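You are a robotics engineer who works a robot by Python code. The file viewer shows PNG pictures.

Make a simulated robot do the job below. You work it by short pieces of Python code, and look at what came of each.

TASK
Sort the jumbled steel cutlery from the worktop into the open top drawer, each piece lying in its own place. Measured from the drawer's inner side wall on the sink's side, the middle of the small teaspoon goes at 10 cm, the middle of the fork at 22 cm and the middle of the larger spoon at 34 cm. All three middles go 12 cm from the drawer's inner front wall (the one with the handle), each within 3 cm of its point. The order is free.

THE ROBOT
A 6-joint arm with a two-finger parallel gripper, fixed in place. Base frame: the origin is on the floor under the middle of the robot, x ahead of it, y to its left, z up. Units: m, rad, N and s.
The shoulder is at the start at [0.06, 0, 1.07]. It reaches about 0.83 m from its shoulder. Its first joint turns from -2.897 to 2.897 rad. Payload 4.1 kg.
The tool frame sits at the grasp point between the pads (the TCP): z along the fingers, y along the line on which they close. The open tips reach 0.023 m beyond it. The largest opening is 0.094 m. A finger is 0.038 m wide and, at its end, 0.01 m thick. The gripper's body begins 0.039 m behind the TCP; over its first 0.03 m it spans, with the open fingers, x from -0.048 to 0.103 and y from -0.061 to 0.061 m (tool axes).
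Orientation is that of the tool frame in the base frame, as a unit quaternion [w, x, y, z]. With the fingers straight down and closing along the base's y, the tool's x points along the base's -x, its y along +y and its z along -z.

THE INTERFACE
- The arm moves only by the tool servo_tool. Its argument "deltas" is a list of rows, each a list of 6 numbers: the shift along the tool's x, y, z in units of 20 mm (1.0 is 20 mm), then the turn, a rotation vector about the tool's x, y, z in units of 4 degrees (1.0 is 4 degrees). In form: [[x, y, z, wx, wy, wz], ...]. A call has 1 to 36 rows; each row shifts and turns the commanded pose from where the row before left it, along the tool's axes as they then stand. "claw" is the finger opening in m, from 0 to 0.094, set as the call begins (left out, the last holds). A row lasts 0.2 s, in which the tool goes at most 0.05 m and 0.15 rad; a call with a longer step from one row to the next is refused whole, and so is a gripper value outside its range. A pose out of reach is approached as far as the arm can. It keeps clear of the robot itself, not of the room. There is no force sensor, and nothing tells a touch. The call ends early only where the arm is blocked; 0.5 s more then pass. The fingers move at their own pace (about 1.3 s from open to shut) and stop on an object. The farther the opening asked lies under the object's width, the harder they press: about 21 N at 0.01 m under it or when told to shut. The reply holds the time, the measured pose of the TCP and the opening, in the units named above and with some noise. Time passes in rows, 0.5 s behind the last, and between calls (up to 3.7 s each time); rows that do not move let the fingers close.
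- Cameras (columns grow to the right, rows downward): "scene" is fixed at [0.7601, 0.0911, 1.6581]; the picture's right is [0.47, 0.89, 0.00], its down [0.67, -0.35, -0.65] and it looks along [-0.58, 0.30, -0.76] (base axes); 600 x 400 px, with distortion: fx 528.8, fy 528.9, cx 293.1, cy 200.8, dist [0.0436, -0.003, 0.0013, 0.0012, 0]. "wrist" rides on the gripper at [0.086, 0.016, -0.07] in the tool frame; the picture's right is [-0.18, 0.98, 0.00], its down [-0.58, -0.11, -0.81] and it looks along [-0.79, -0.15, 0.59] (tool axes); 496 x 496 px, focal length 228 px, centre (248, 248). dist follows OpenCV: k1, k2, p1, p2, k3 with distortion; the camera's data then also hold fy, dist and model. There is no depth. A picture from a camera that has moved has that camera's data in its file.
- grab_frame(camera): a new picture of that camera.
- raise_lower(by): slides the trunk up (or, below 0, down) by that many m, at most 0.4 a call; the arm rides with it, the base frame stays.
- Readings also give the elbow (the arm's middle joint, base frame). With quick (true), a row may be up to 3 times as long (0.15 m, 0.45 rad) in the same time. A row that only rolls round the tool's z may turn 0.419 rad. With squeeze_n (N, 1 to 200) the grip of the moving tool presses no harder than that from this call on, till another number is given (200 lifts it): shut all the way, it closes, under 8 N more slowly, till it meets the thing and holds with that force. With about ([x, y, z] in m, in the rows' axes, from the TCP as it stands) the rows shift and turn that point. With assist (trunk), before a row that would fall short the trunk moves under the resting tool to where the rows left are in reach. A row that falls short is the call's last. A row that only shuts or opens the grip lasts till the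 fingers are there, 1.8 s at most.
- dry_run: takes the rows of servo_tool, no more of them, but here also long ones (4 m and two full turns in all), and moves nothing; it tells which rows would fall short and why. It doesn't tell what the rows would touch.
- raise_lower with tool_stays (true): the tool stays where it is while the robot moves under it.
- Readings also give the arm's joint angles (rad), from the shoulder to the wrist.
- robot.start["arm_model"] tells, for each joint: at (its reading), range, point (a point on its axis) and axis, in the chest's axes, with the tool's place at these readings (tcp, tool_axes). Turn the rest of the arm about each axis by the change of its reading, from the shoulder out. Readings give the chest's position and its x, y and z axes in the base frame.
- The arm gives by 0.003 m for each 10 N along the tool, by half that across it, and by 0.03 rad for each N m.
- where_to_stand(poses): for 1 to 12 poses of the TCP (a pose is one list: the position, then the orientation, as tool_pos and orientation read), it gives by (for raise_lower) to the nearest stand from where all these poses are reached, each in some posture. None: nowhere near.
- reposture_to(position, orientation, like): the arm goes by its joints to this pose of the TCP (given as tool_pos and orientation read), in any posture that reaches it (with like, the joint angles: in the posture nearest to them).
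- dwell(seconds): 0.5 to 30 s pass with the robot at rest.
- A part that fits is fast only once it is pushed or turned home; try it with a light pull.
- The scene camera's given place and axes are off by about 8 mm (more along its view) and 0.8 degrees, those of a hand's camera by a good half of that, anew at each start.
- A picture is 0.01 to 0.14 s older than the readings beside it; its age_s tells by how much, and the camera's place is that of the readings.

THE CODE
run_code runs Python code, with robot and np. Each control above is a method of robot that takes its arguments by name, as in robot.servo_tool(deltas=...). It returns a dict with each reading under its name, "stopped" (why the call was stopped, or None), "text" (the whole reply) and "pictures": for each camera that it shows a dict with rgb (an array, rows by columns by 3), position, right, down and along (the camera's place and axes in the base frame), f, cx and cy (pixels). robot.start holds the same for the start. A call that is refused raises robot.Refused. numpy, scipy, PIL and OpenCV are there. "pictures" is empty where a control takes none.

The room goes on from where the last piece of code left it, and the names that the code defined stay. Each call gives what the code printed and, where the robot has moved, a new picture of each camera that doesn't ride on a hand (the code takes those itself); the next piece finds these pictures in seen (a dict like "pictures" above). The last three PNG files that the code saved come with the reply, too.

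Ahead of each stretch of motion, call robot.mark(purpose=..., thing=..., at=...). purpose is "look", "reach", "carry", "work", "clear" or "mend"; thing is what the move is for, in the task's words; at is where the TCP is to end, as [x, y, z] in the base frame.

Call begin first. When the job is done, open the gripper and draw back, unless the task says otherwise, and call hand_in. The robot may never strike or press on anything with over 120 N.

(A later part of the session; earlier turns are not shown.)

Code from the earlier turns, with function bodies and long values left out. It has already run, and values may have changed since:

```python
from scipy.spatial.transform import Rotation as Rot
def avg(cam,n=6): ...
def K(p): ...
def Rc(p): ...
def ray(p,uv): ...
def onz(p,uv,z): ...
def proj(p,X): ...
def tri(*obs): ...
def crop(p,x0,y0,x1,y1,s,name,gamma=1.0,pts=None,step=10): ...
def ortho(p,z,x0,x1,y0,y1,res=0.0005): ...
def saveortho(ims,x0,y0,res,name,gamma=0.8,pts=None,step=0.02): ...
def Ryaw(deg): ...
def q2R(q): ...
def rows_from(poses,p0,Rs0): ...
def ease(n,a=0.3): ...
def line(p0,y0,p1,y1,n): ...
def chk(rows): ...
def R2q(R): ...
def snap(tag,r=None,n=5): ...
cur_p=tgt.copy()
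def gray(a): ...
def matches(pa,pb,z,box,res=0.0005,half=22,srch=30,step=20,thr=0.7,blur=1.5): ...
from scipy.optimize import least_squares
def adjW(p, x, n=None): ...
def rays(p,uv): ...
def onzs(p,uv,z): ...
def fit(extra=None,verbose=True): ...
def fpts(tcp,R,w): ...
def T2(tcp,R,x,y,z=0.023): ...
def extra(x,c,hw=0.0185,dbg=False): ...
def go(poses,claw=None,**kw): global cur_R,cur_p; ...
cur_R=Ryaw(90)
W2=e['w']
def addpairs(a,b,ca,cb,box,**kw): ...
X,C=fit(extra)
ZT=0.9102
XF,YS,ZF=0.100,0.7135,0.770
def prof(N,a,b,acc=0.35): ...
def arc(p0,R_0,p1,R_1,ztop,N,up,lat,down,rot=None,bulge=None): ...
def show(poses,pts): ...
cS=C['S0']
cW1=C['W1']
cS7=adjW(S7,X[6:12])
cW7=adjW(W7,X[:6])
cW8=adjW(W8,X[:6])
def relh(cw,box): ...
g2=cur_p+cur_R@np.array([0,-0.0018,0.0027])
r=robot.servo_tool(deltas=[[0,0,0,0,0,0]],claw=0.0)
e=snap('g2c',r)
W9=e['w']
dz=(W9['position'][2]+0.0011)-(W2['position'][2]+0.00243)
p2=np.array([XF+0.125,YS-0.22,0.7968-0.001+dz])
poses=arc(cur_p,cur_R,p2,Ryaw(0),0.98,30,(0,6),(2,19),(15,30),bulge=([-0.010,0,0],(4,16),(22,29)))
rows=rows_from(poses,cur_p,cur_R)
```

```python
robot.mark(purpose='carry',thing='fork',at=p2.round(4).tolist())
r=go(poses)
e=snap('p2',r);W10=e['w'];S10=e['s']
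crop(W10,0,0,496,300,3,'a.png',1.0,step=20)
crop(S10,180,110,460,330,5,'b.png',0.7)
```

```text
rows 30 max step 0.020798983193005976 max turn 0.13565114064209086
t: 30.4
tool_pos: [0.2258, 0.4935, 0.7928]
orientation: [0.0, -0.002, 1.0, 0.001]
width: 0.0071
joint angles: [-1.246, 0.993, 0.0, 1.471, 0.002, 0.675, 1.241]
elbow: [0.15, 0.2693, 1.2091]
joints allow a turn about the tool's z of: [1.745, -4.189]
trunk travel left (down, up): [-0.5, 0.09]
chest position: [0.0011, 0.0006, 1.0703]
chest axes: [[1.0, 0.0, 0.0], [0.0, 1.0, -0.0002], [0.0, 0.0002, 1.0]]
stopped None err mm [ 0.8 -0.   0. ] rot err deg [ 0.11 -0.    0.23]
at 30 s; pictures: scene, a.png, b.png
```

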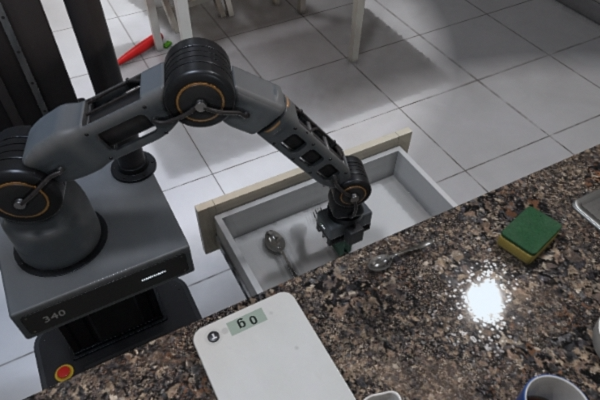

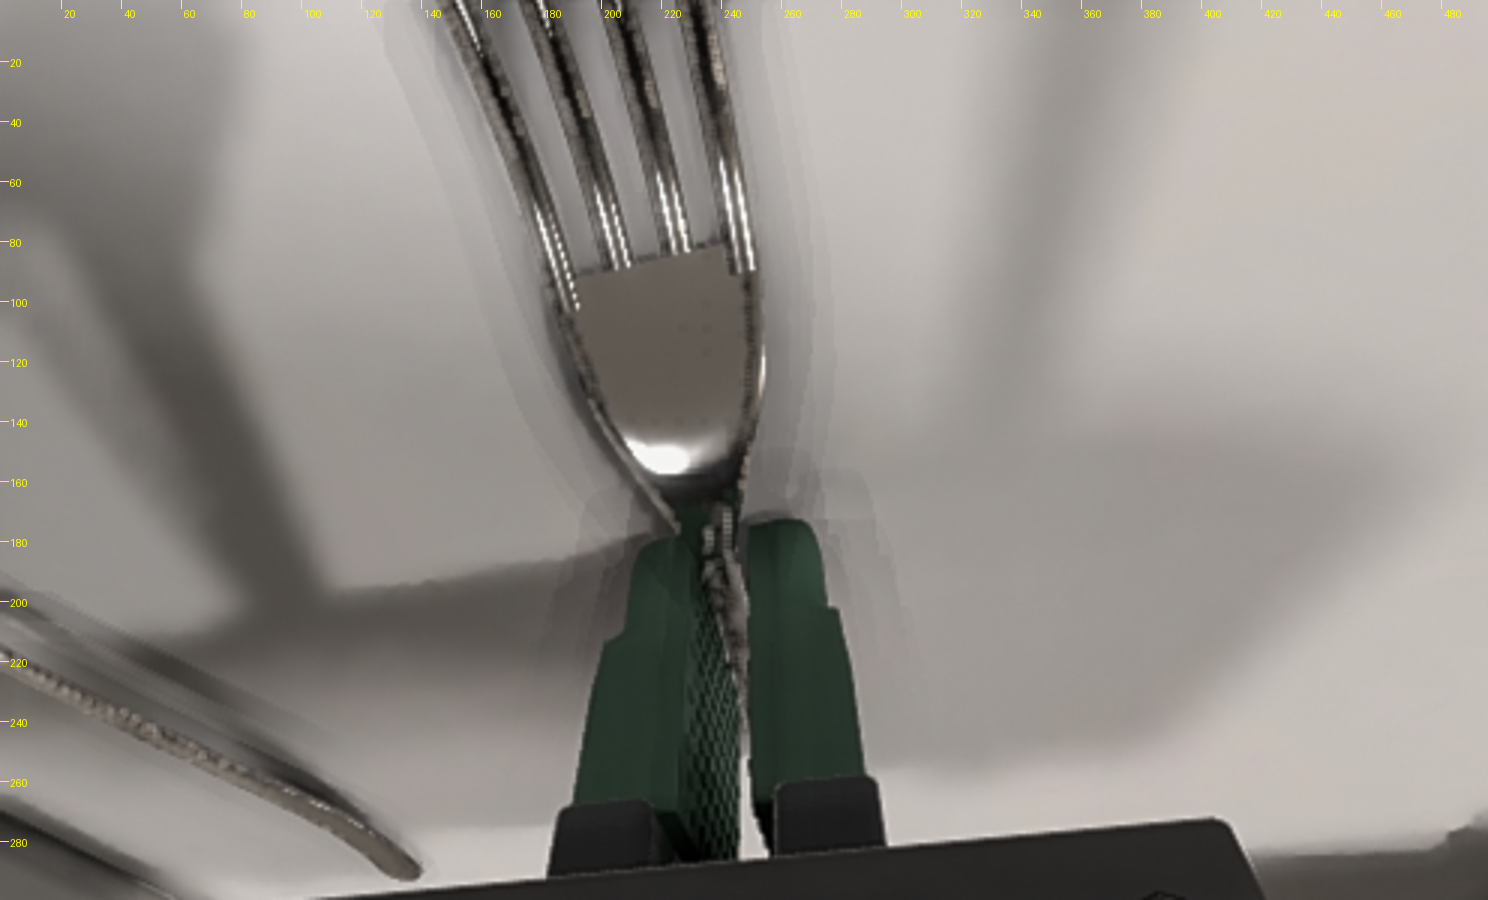

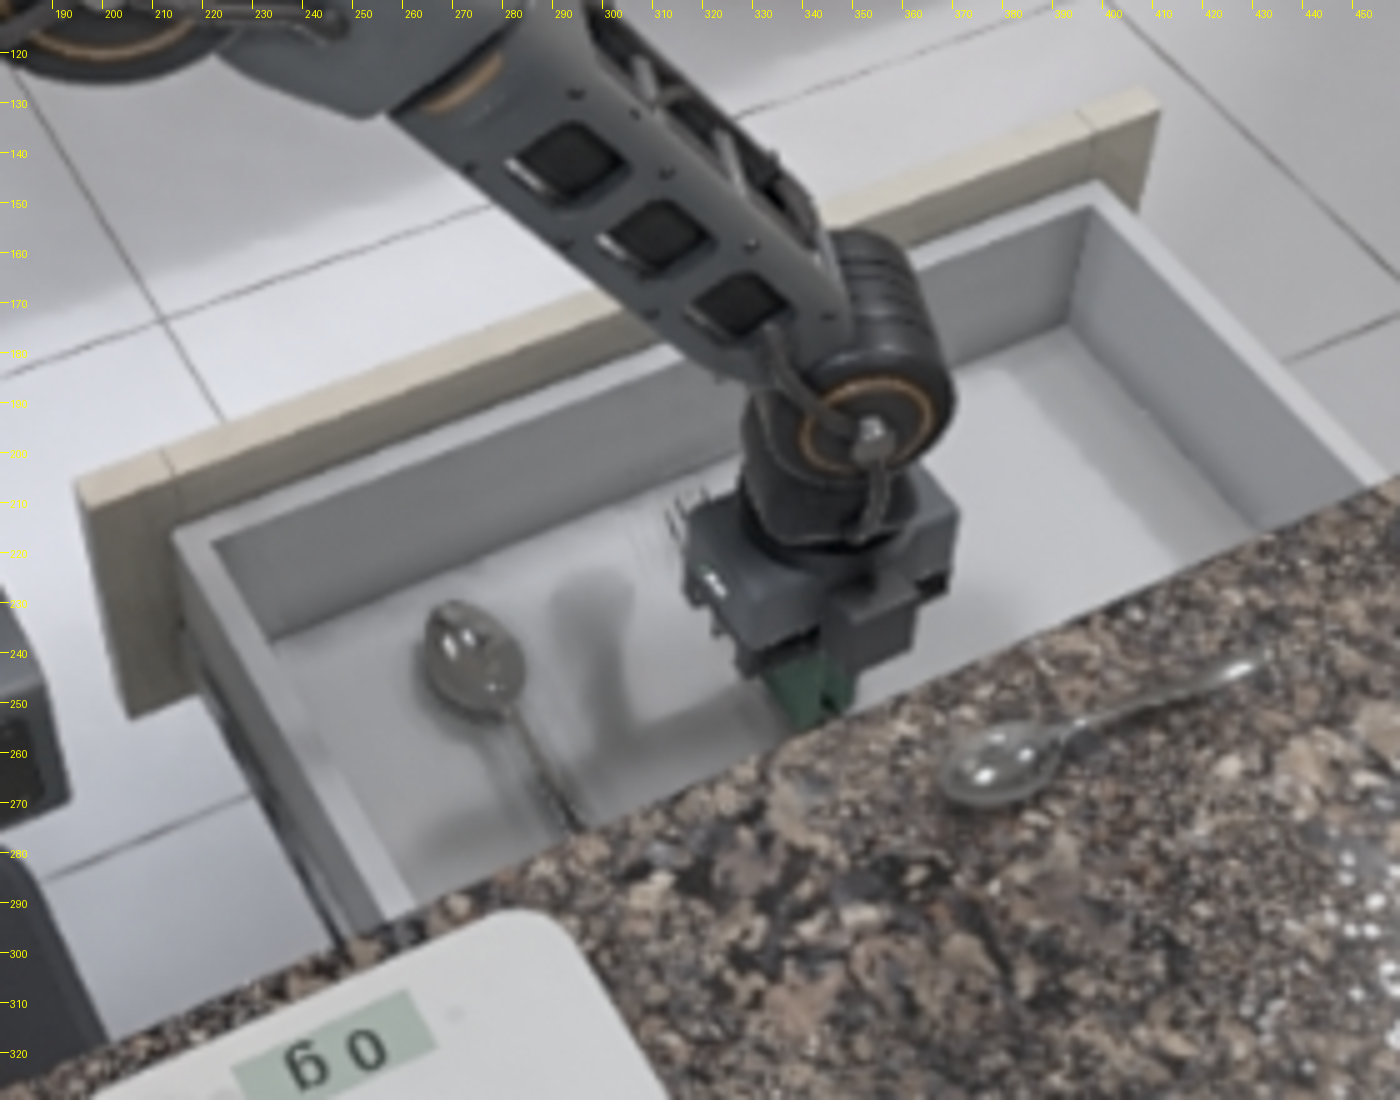

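```python
robot.mark(purpose='clear',thing='fork',at=cur_p.round(4).tolist())
r=robot.servo_tool(deltas=[[0,0,0,0,0,0]],claw=0.03);print(r['width'])
W11=avg('wrist',3);crop(W11,0,0,496,300,2,'c.png',1.0,step=20)
hov=np.array([0.3745,0.5145,0.96])
poses=arc(cur_p,cur_R,hov,Ryaw(90.5),0.98,22,(0,12),(7,20),(16,22),rot=(3,20))
rows=rows_from(poses,cur_p,cur_R);t=robot.dry_run(deltas=rows)['text'];print(t)
if r['width']>0.025 and 'every row' in t:
    robot.mark(purpose='reach',thing='small teaspoon',at=[0.3745,0.5145,0.934])
    r=go(poses)
    e=snap('hov3',r);W12=e['w'];S12=e['s'];cW12=adjW(W12,X[:6])
    crop(W12,80,0,496,300,3,'a.png',0.8,step=20)
    saveortho([ortho(p,0.919,0.34,0.41,0.42,0.60,0.00015) for p in (cW1,cW12)],0.34,0.42,0.00015,'b.png',step=0.01,gamma=0.7)
```

```text
0.03
every row is in reach
rows 22 max step 0.022059714965587816 max turn 0.11725337371642056
t: 36.2
tool_pos: [0.3735, 0.514, 0.96]
orientation: [-0.002, 0.71, -0.705, 0.0]
width: 0.03
joint angles: [-1.021, 0.946, 0.0, 0.988, 0.0, 1.208, -0.557]
elbow: [0.2032, 0.2342, 1.2225]
joints allow a turn about the tool's z of: [3.491, -2.443]
trunk travel left (down, up): [-0.5, 0.09]
chest position: [0.001, 0.0006, 1.0703]
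chest axes: [[1.0, 0.0, 0.0001], [0.0, 1.0, -0.0002], [-0.0001, 0.0002, 1.0]]
stopped None err mm [-1.  -0.5  0. ] rot err deg [ 0.16 -0.16 -0.1 ]
at 36 s; pictures: scene, c.png, a.png, b.png
```

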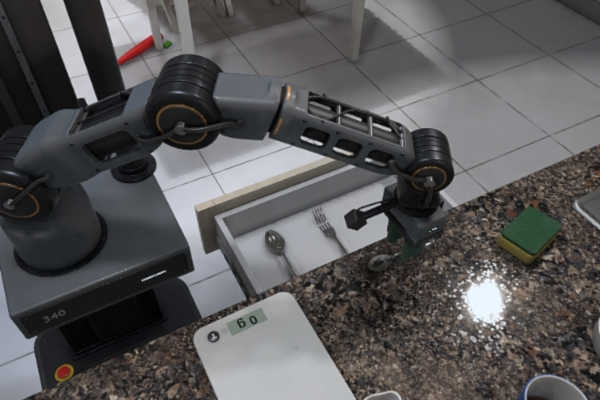

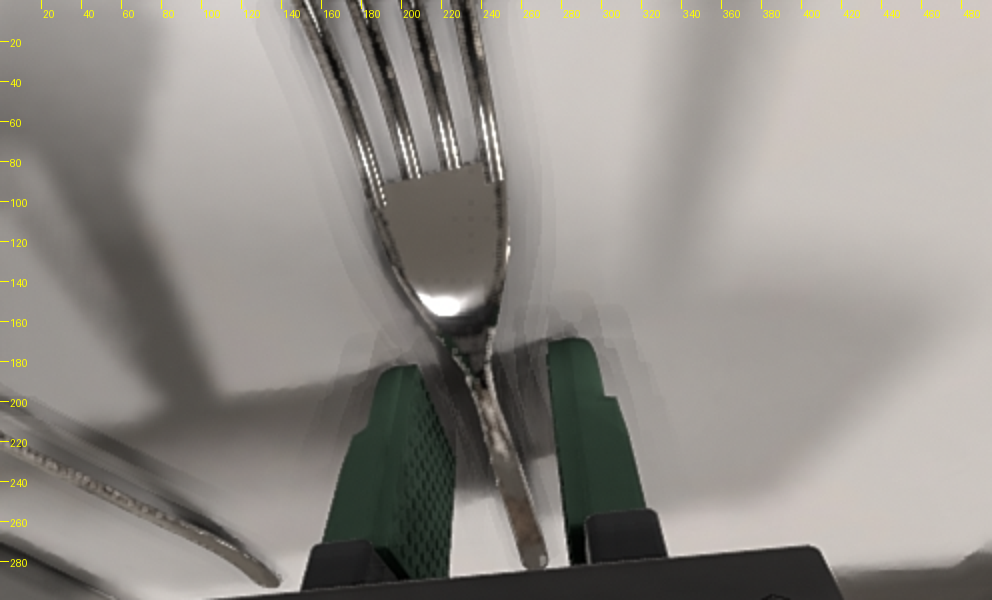

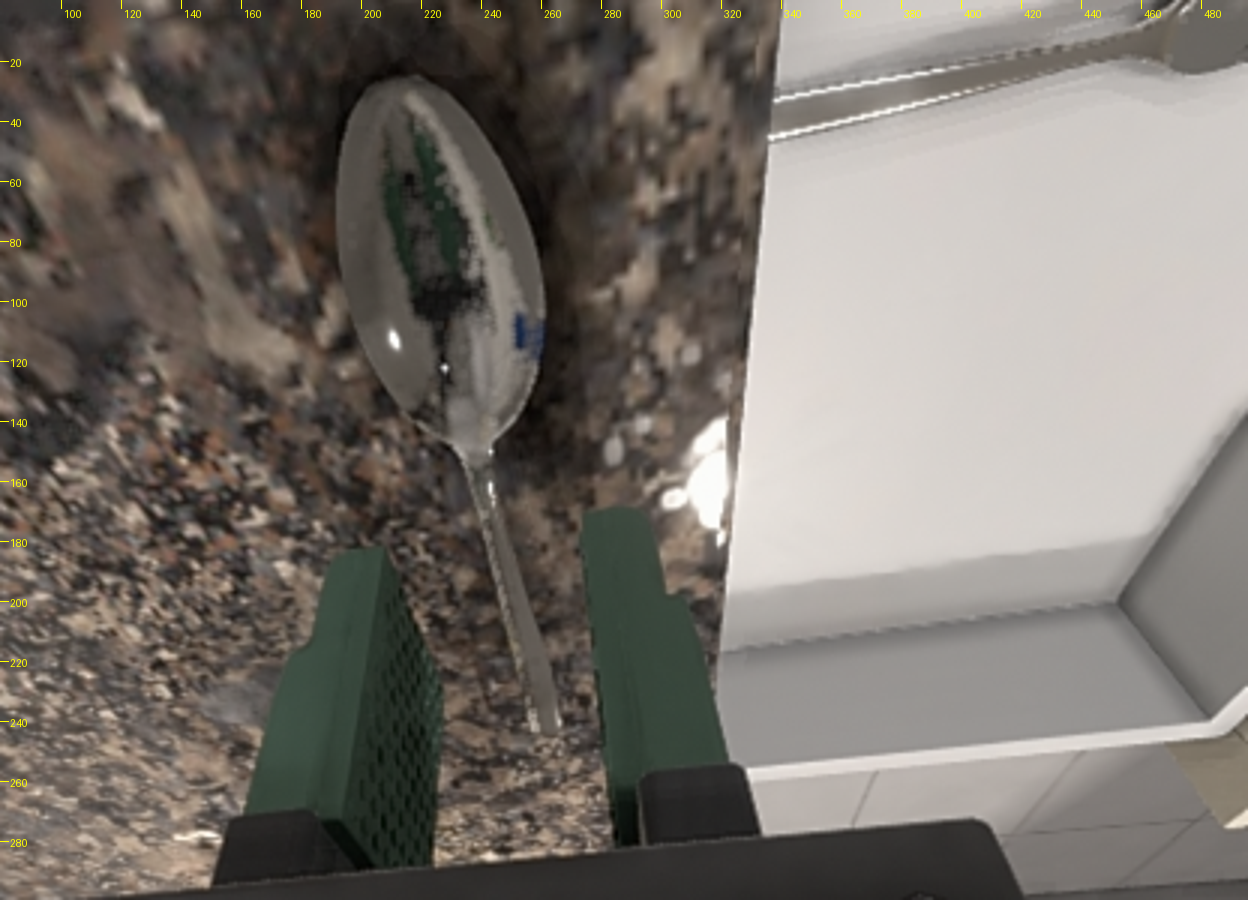

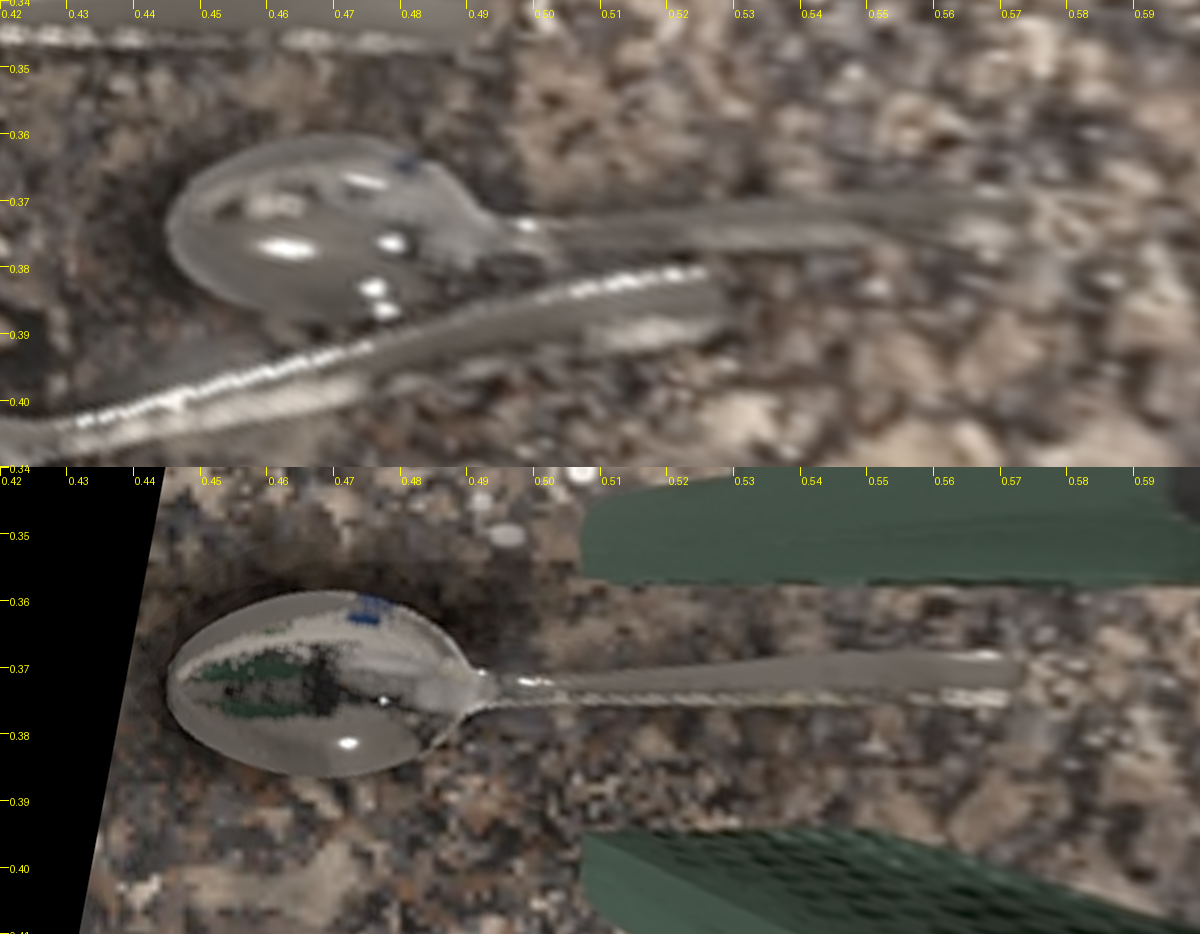

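```python
print('corner floor',onzs(cW12,[(452,200),(322,217)],0.7675),tri((cW12,(452,200)),(cS,(393,173.8))))
print('corner top',tri((cW12,(482,239.5)),(cS,(397.5,150.6))))
g3=np.array([0.3741,0.5145,0.9337])
r=go(line(cur_p,90.5,g3,90.5,5))
e=snap('g3',r);W13=e['w'];cW13=adjW(W13,X[:6])
crop(W13,80,0,420,300,4,'a.png',0.8,step=20)
o13=relh(cW13,(0.325,0.47,0.42,0.58));print((W13['position'][2]+o13[2])-(W9['position'][2]+0.0011))
```

```text
corner floor [[0.09650395 0.71479472 0.7675    ]
 [0.28637178 0.71578354 0.7675    ]] (array([0.09832186, 0.71441482, 0.76813033]), [0.001131647173845702, 0.0011316471738455518])
corner top (array([0.10139821, 0.71148535, 0.84559299]), [0.0004191626426046034, 0.000419162642604443])
rows 5 max step 0.007005776900935242 max turn 1.3210590895058298e-22
t: 37.5
tool_pos: [0.3732, 0.5135, 0.9339]
orientation: [-0.002, 0.71, -0.705, 0.0]
width: 0.03
joint angles: [-1.023, 0.977, 0.0, 1.014, 0.0, 1.148, -0.555]
elbow: [0.2037, 0.2387, 1.2146]
joints allow a turn about the tool's z of: [3.491, -2.443]
trunk travel left (down, up): [-0.5, 0.09]
chest position: [0.001, 0.0005, 1.0704]
chest axes: [[1.0, 0.0, 0.0001], [0.0, 1.0, -0.0001], [-0.0001, 0.0001, 1.0]]
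stopped None err mm [-0.9 -1.   0.2] rot err deg [ 0.16 -0.16 -0.1 ]
283 offset mm [ 0.6  -0.72  1.93  1.16] 0.2678767198617075
-0.0012722432427438868
at 38 s; pictures: scene, a.png
```

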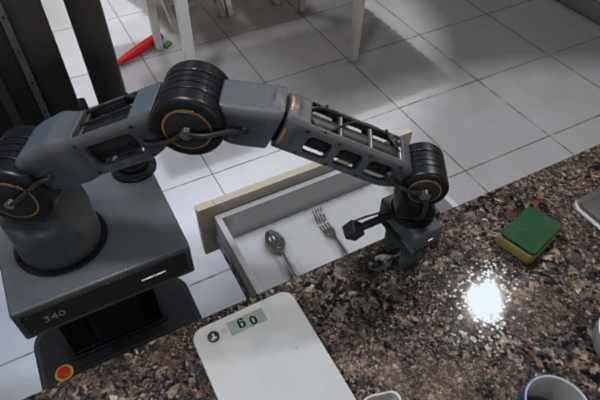

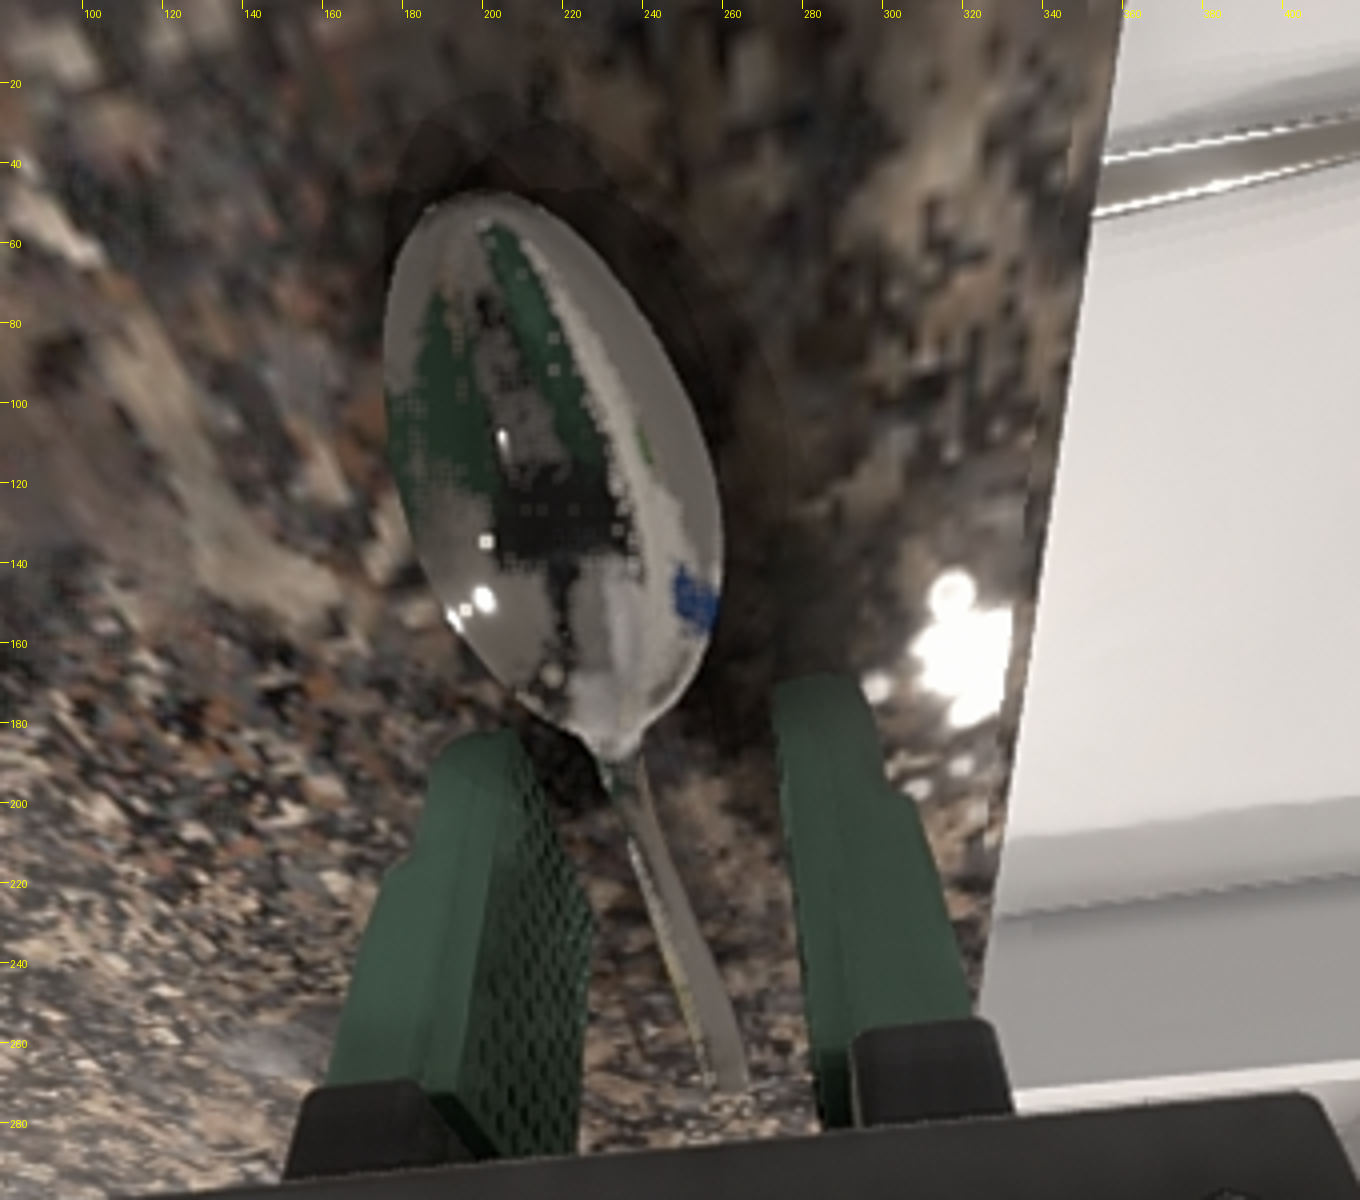

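```python
print('neck',onzs(cW13,[(234,192)],0.919),'tip',onzs(cW13,[(198,47)],0.919),'end',onzs(cW13,[(261,272)],0.9115))
r=robot.servo_tool(deltas=[[0,0,0,0,0,0]],claw=0.0);print(r['text'])
e=snap('g3c',r);W14=e['w']
crop(W14,80,0,420,300,4,'a.png',0.8,step=20)
p3=np.array([XF+0.12,YS-0.10,0.7928-0.0012])
poses=arc(cur_p,cur_R,p3,Ryaw(0),0.972,28,(0,6),(2,17),(13,28))
show(poses,[(0.07,0,0.012),(-0.07,0,0.025),(0.105,0.016,-0.05)])
rows=rows_from(poses,cur_p,cur_R);chk(rows);print(robot.dry_run(deltas=rows)['text'])
```

```text
neck [[0.37484357 0.49543694 0.919     ]] tip [[0.37291144 0.44463208 0.919     ]] end [[0.3741254  0.58098758 0.9115    ]]
t: 38.5
tool_pos: [0.3732, 0.5136, 0.9338]
orientation: [-0.001, 0.71, -0.705, 0.001]
width: 0.0053
joint angles: [-1.023, 0.977, 0.0, 1.012, 0.0, 1.15, -0.555]
elbow: [0.2063, 0.2389, 1.2155]
joints allow a turn about the tool's z of: [3.491, -2.443]
trunk travel left (down, up): [-0.5, 0.09]
chest position: [0.0011, 0.0006, 1.0703]
chest axes: [[1.0, 0.0, 0.0], [0.0, 1.0, -0.0002], [0.0, 0.0002, 1.0]]
0 [0.374 0.514 0.936] [[0.375, 0.445, 0.924], [0.373, 0.584, 0.911], [0.359, 0.409, 0.986]]
1 [0.374 0.514 0.944] [[0.375, 0.445, 0.932], [0.373, 0.584, 0.919], [0.359, 0.409, 0.994]]
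2 [0.373 0.515 0.953] [[0.372, 0.445, 0.941], [0.373, 0.585, 0.928], [0.356, 0.41, 1.003]]
3 [0.368 0.518 0.962] [[0.363, 0.449, 0.95], [0.373, 0.588, 0.937], [0.344, 0.415, 1.012]]
4 [0.359 0.524 0.969] [[0.346, 0.455, 0.957], [0.372, 0.593, 0.944], [0.324, 0.424, 1.019]]
5 [0.347 0.532 0.972] [[0.325, 0.465, 0.96], [0.369, 0.598, 0.947], [0.299, 0.437, 1.022]]
6 [0.333 0.541 0.972] [[0.303, 0.478, 0.96], [0.364, 0.604, 0.947], [0.273, 0.453, 1.022]]
7 [0.319 0.55  0.972] [[0.28, 0.492, 0.96], [0.357, 0.609, 0.947], [0.248, 0.471, 1.022]]
8 [0.304 0.559 0.972] [[0.258, 0.506, 0.96], [0.35, 0.612, 0.947], [0.223, 0.491, 1.022]]
9 [0.29  0.569 0.972] [[0.237, 0.522, 0.96], [0.342, 0.615, 0.947], [0.201, 0.511, 1.022]]
10 [0.275 0.578 0.972] [[0.217, 0.539, 0.96], [0.333, 0.617, 0.947], [0.179, 0.533, 1.022]]
11 [0.261 0.587 0.972] [[0.198, 0.556, 0.96], [0.324, 0.618, 0.947], [0.16, 0.555, 1.022]]
12 [0.247 0.596 0.972] [[0.181, 0.574, 0.96], [0.313, 0.619, 0.947], [0.142, 0.578, 1.022]]
13 [0.235 0.604 0.97 ] [[0.166, 0.59, 0.958], [0.304, 0.617, 0.945], [0.129, 0.599, 1.02]]
14 [0.226 0.61  0.965] [[0.156, 0.604, 0.953], [0.296, 0.615, 0.94], [0.12, 0.617, 1.015]]
15 [0.221 0.613 0.955] [[0.151, 0.611, 0.943], [0.291, 0.614, 0.93], [0.116, 0.627, 1.005]]
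16 [0.22  0.614 0.941] [[0.15, 0.614, 0.929], [0.29, 0.614, 0.916], [0.115, 0.63, 0.991]]
17 [0.22  0.614 0.924] [[0.15, 0.614, 0.912], [0.29, 0.614, 0.899], [0.115, 0.63, 0.974]]
18 [0.22  0.614 0.907] [[0.15, 0.614, 0.895], [0.29, 0.614, 0.882], [0.115, 0.63, 0.957]]
19 [0.22  0.614 0.89 ] [[0.15, 0.614, 0.878], [0.29, 0.614, 0.865], [0.115, 0.63, 0.94]]
20 [0.22  0.614 0.873] [[0.15, 0.614, 0.861], [0.29, 0.614, 0.848], [0.115, 0.63, 0.923]]
21 [0.22  0.614 0.856] [[0.15, 0.614, 0.844], [0.29, 0.614, 0.831], [0.115, 0.63, 0.906]]
22 [0.22  0.614 0.839] [[0.15, 0.614, 0.827], [0.29, 0.614, 0.814], [0.115, 0.63, 0.889]]
23 [0.22  0.614 0.823] [[0.15, 0.614, 0.811], [0.29, 0.614, 0.798], [0.115, 0.63, 0.873]]
24 [0.22  0.614 0.809] [[0.15, 0.614, 0.797], [0.29, 0.614, 0.784], [0.115, 0.63, 0.859]]
25 [0.22  0.614 0.799] [[0.15, 0.614, 0.787], [0.29, 0.614, 0.774], [0.115, 0.63, 0.849]]
26 [0.22  0.614 0.793] [[0.15, 0.614, 0.781], [0.29, 0.614, 0.768], [0.115, 0.63, 0.843]]
27 [0.22  0.614 0.792] [[0.15, 0.614, 0.78], [0.29, 0.614, 0.767], [0.115, 0.63, 0.842]]
rows 28 max step 0.01721324943894506 max turn 0.13288715687860986
every row is in reach
at 39 s; pictures: scene, a.png
```

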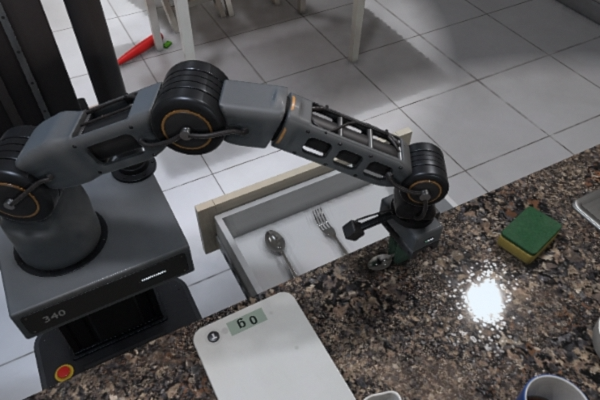

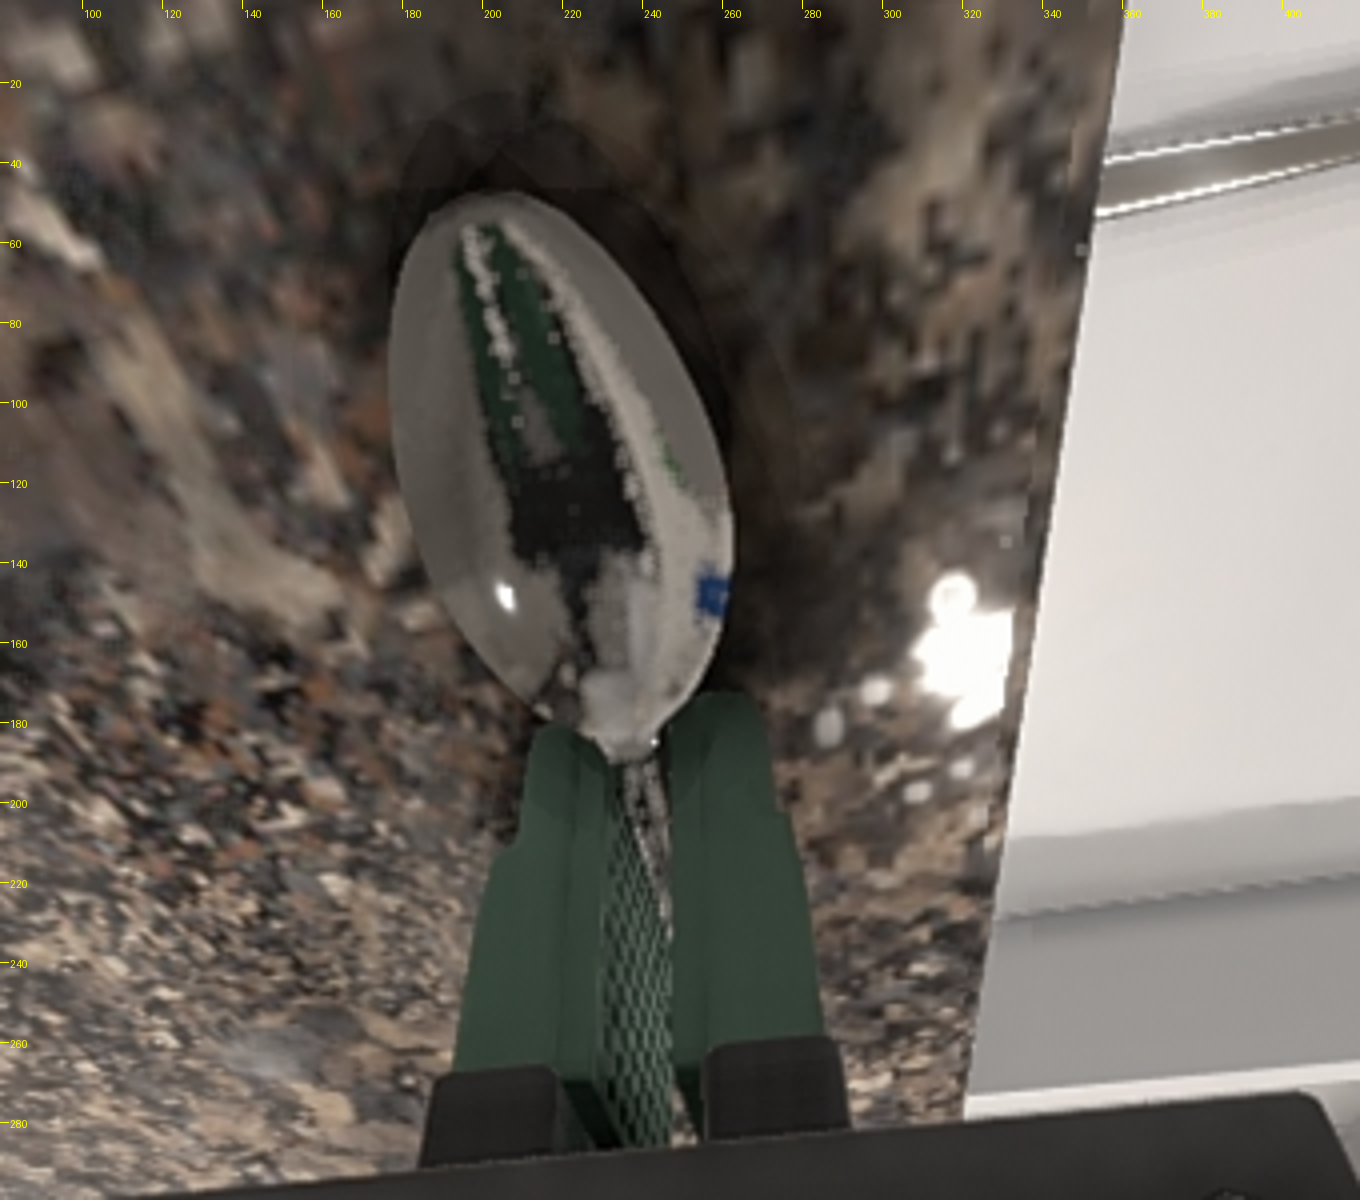

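```python
p3=np.array([XF+0.12,YS-0.10,0.7921])
poses=arc(cur_p,cur_R,p3,Ryaw(0),0.972,28,(0,6),(2,17),(13,28))
robot.mark(purpose='carry',thing='small teaspoon',at=p3.round(4).tolist())
r=go(poses)
e=snap('p3',r);W15=e['w'];S15=e['s']
crop(W15,0,0,496,300,3,'a.png',1.0,step=20)
crop(S15,180,110,460,330,5,'b.png',0.7)
```

```text
rows 28 max step 0.01721324943894506 max turn 0.13288715687860986
t: 44.6
tool_pos: [0.2183, 0.6119, 0.7917]
orientation: [0.002, 0.001, 1.0, 0.001]
width: 0.0053
joint angles: [-1.318, 1.398, 0.0, 0.639, -0.003, 1.103, 1.321]
elbow: [0.1368, 0.3034, 1.0894]
joints allow a turn about the tool's z of: [1.571, -4.189]
trunk travel left (down, up): [-0.5, 0.09]
chest position: [0.0011, 0.0007, 1.0703]
chest axes: [[1.0, 0.0, 0.0], [0.0, 1.0, -0.0002], [0.0, 0.0002, 1.0]]
stopped None err mm [-1.7 -1.6 -0.4] rot err deg [ 0.11 -0.23 -0.11]
at 45 s; pictures: scene, a.png, b.png
```

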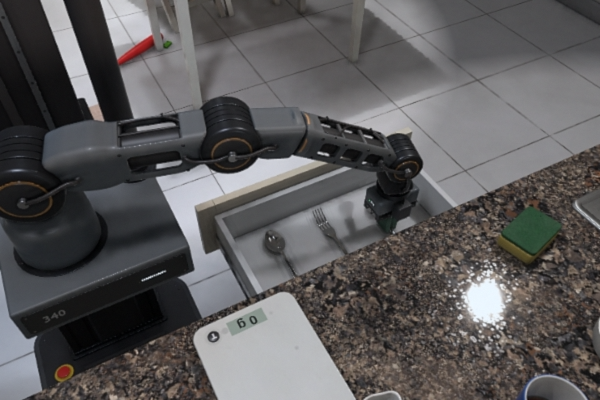

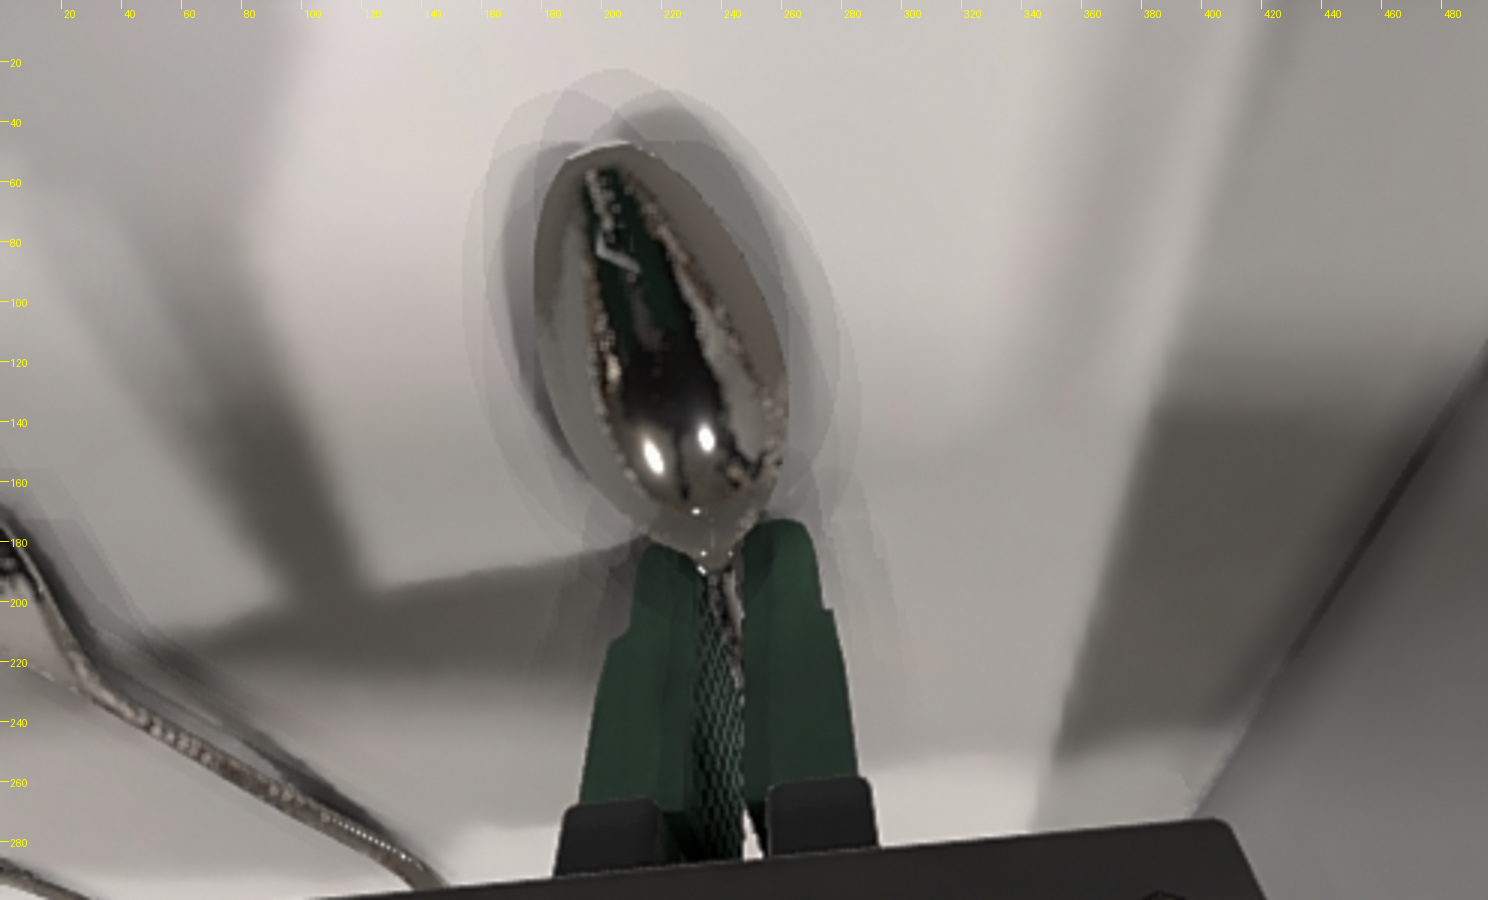

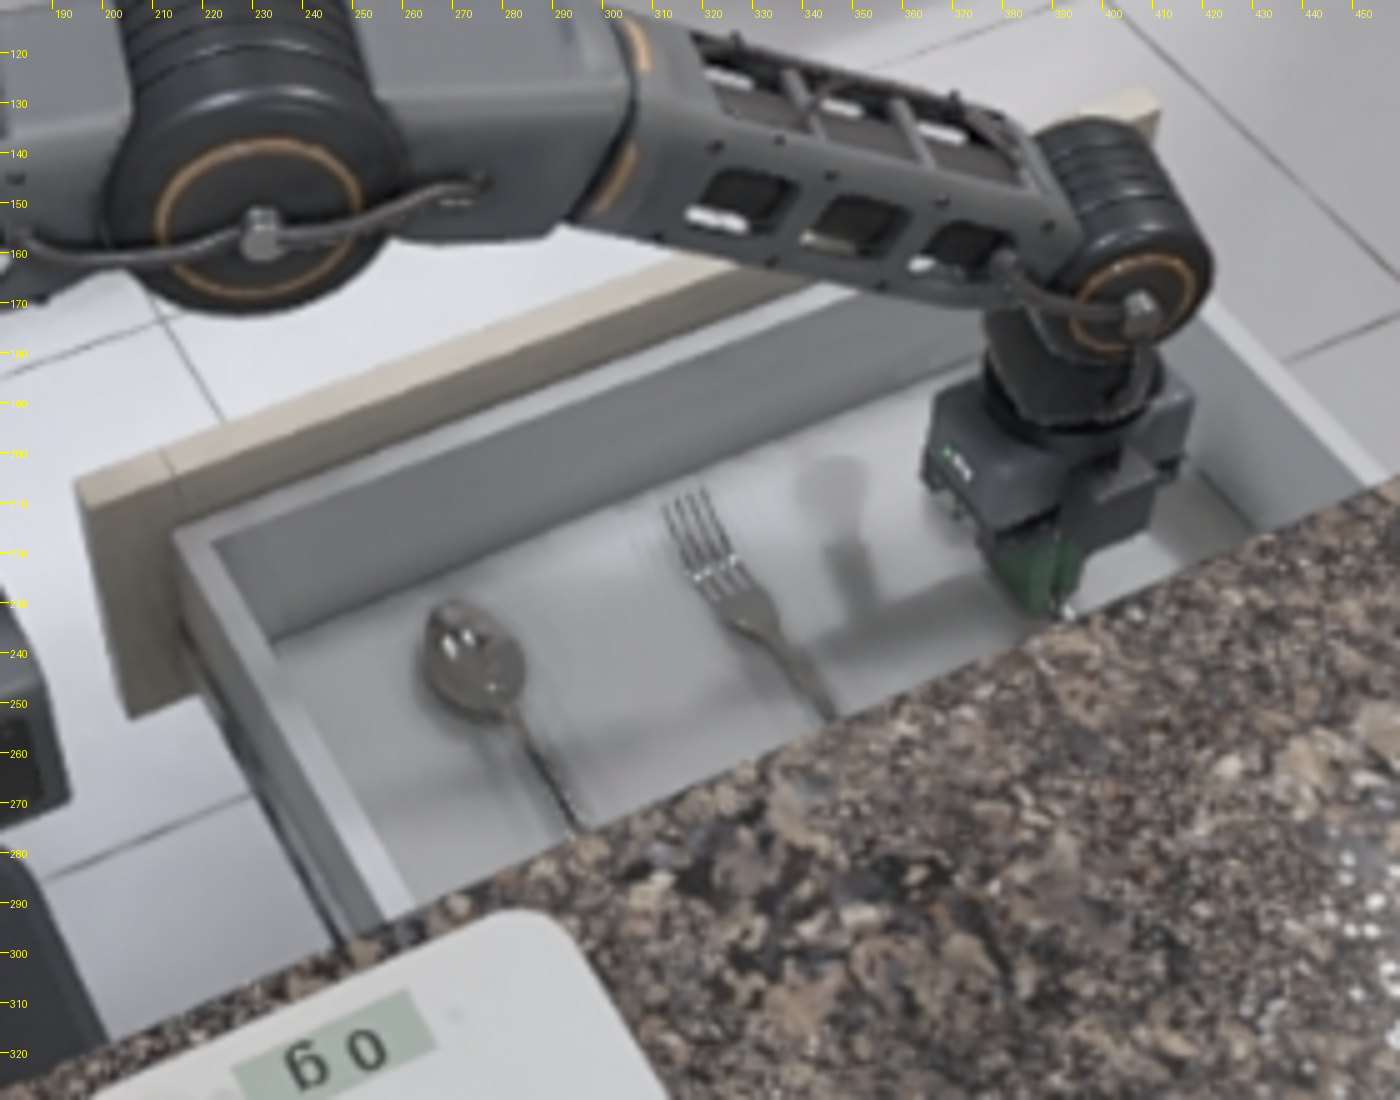

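```python
end=np.array([0.16,0.47,1.09])
robot.mark(purpose='clear',thing='small teaspoon',at=end.tolist())
r=robot.servo_tool(deltas=[[0,0,0,0,0,0]],claw=0.03);print(r['width'])
poses=arc(cur_p,cur_R,end,Ryaw(0),1.09,17,(0,17),(6,17),(16,17))
show(poses,[(0.105,0.016,-0.05)])
t=robot.dry_run(deltas=rows_from(poses,cur_p,cur_R))['text'];print(t)
if r['width']>0.025 and 'every row' in t:
    r=go(poses,claw=0.094)
    e=snap('end',r,n=8);W16=e['w'];S16=e['s'];cW16=adjW(W16,X[:6]);cS16=adjW(S16,X[6:12])
    crop(W16,0,0,496,300,3,'a.png',1.0,step=20)
    tg=[(XF+0.12,YS-d) for d in (0.10,0.22,0.34)]
    saveortho([ortho(p,0.775,0.08,0.34,0.26,0.76,0.0004) for p in (cW16,cS16)],0.08,0.26,0.0004,'b.png',gamma=1.0,pts=tg)
```

```text
0.0298
0 [0.22  0.614 0.794] [[0.115, 0.63, 0.844]]
1 [0.22  0.614 0.801] [[0.115, 0.63, 0.851]]
2 [0.22  0.614 0.814] [[0.115, 0.63, 0.864]]
3 [0.22  0.614 0.833] [[0.115, 0.63, 0.883]]
4 [0.22  0.614 0.855] [[0.115, 0.63, 0.905]]
5 [0.22  0.614 0.879] [[0.115, 0.63, 0.929]]
6 [0.219 0.611 0.904] [[0.114, 0.627, 0.954]]
7 [0.215 0.602 0.929] [[0.11, 0.618, 0.979]]
8 [0.209 0.587 0.953] [[0.104, 0.603, 1.003]]
9 [0.202 0.569 0.978] [[0.097, 0.585, 1.028]]
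10 [0.194 0.551 1.003] [[0.089, 0.567, 1.053]]
11 [0.186 0.533 1.027] [[0.081, 0.549, 1.077]]
12 [0.178 0.514 1.05 ] [[0.073, 0.53, 1.1]]
13 [0.171 0.496 1.068] [[0.066, 0.512, 1.118]]
14 [0.165 0.481 1.081] [[0.06, 0.497, 1.131]]
15 [0.161 0.472 1.088] [[0.056, 0.488, 1.138]]
16 [0.16 0.47 1.09] [[0.055, 0.486, 1.14]]
every row is in reach
rows 17 max step 0.03174170936710006 max turn 0.0
t: 49.2
tool_pos: [0.1594, 0.469, 1.0913]
orientation: [0.001, 0.0, 1.0, -0.001]
width: 0.0936
joint angles: [-1.363, 0.38, 0.0, 1.532, -0.002, 1.229, 1.363]
elbow: [0.0919, 0.1455, 1.3475]
joints allow a turn about the tool's z of: [1.571, -4.363]
trunk travel left (down, up): [-0.5, 0.09]
chest position: [0.001, 0.0006, 1.0703]
chest axes: [[1.0, 0.0, 0.0001], [0.0, 1.0, -0.0002], [-0.0001, 0.0002, 1.0]]
stopped None err mm [-0.6 -1.   1.3] rot err deg [-0.11 -0.11  0.  ]
at 49 s; pictures: scene, a.png, b.png
```

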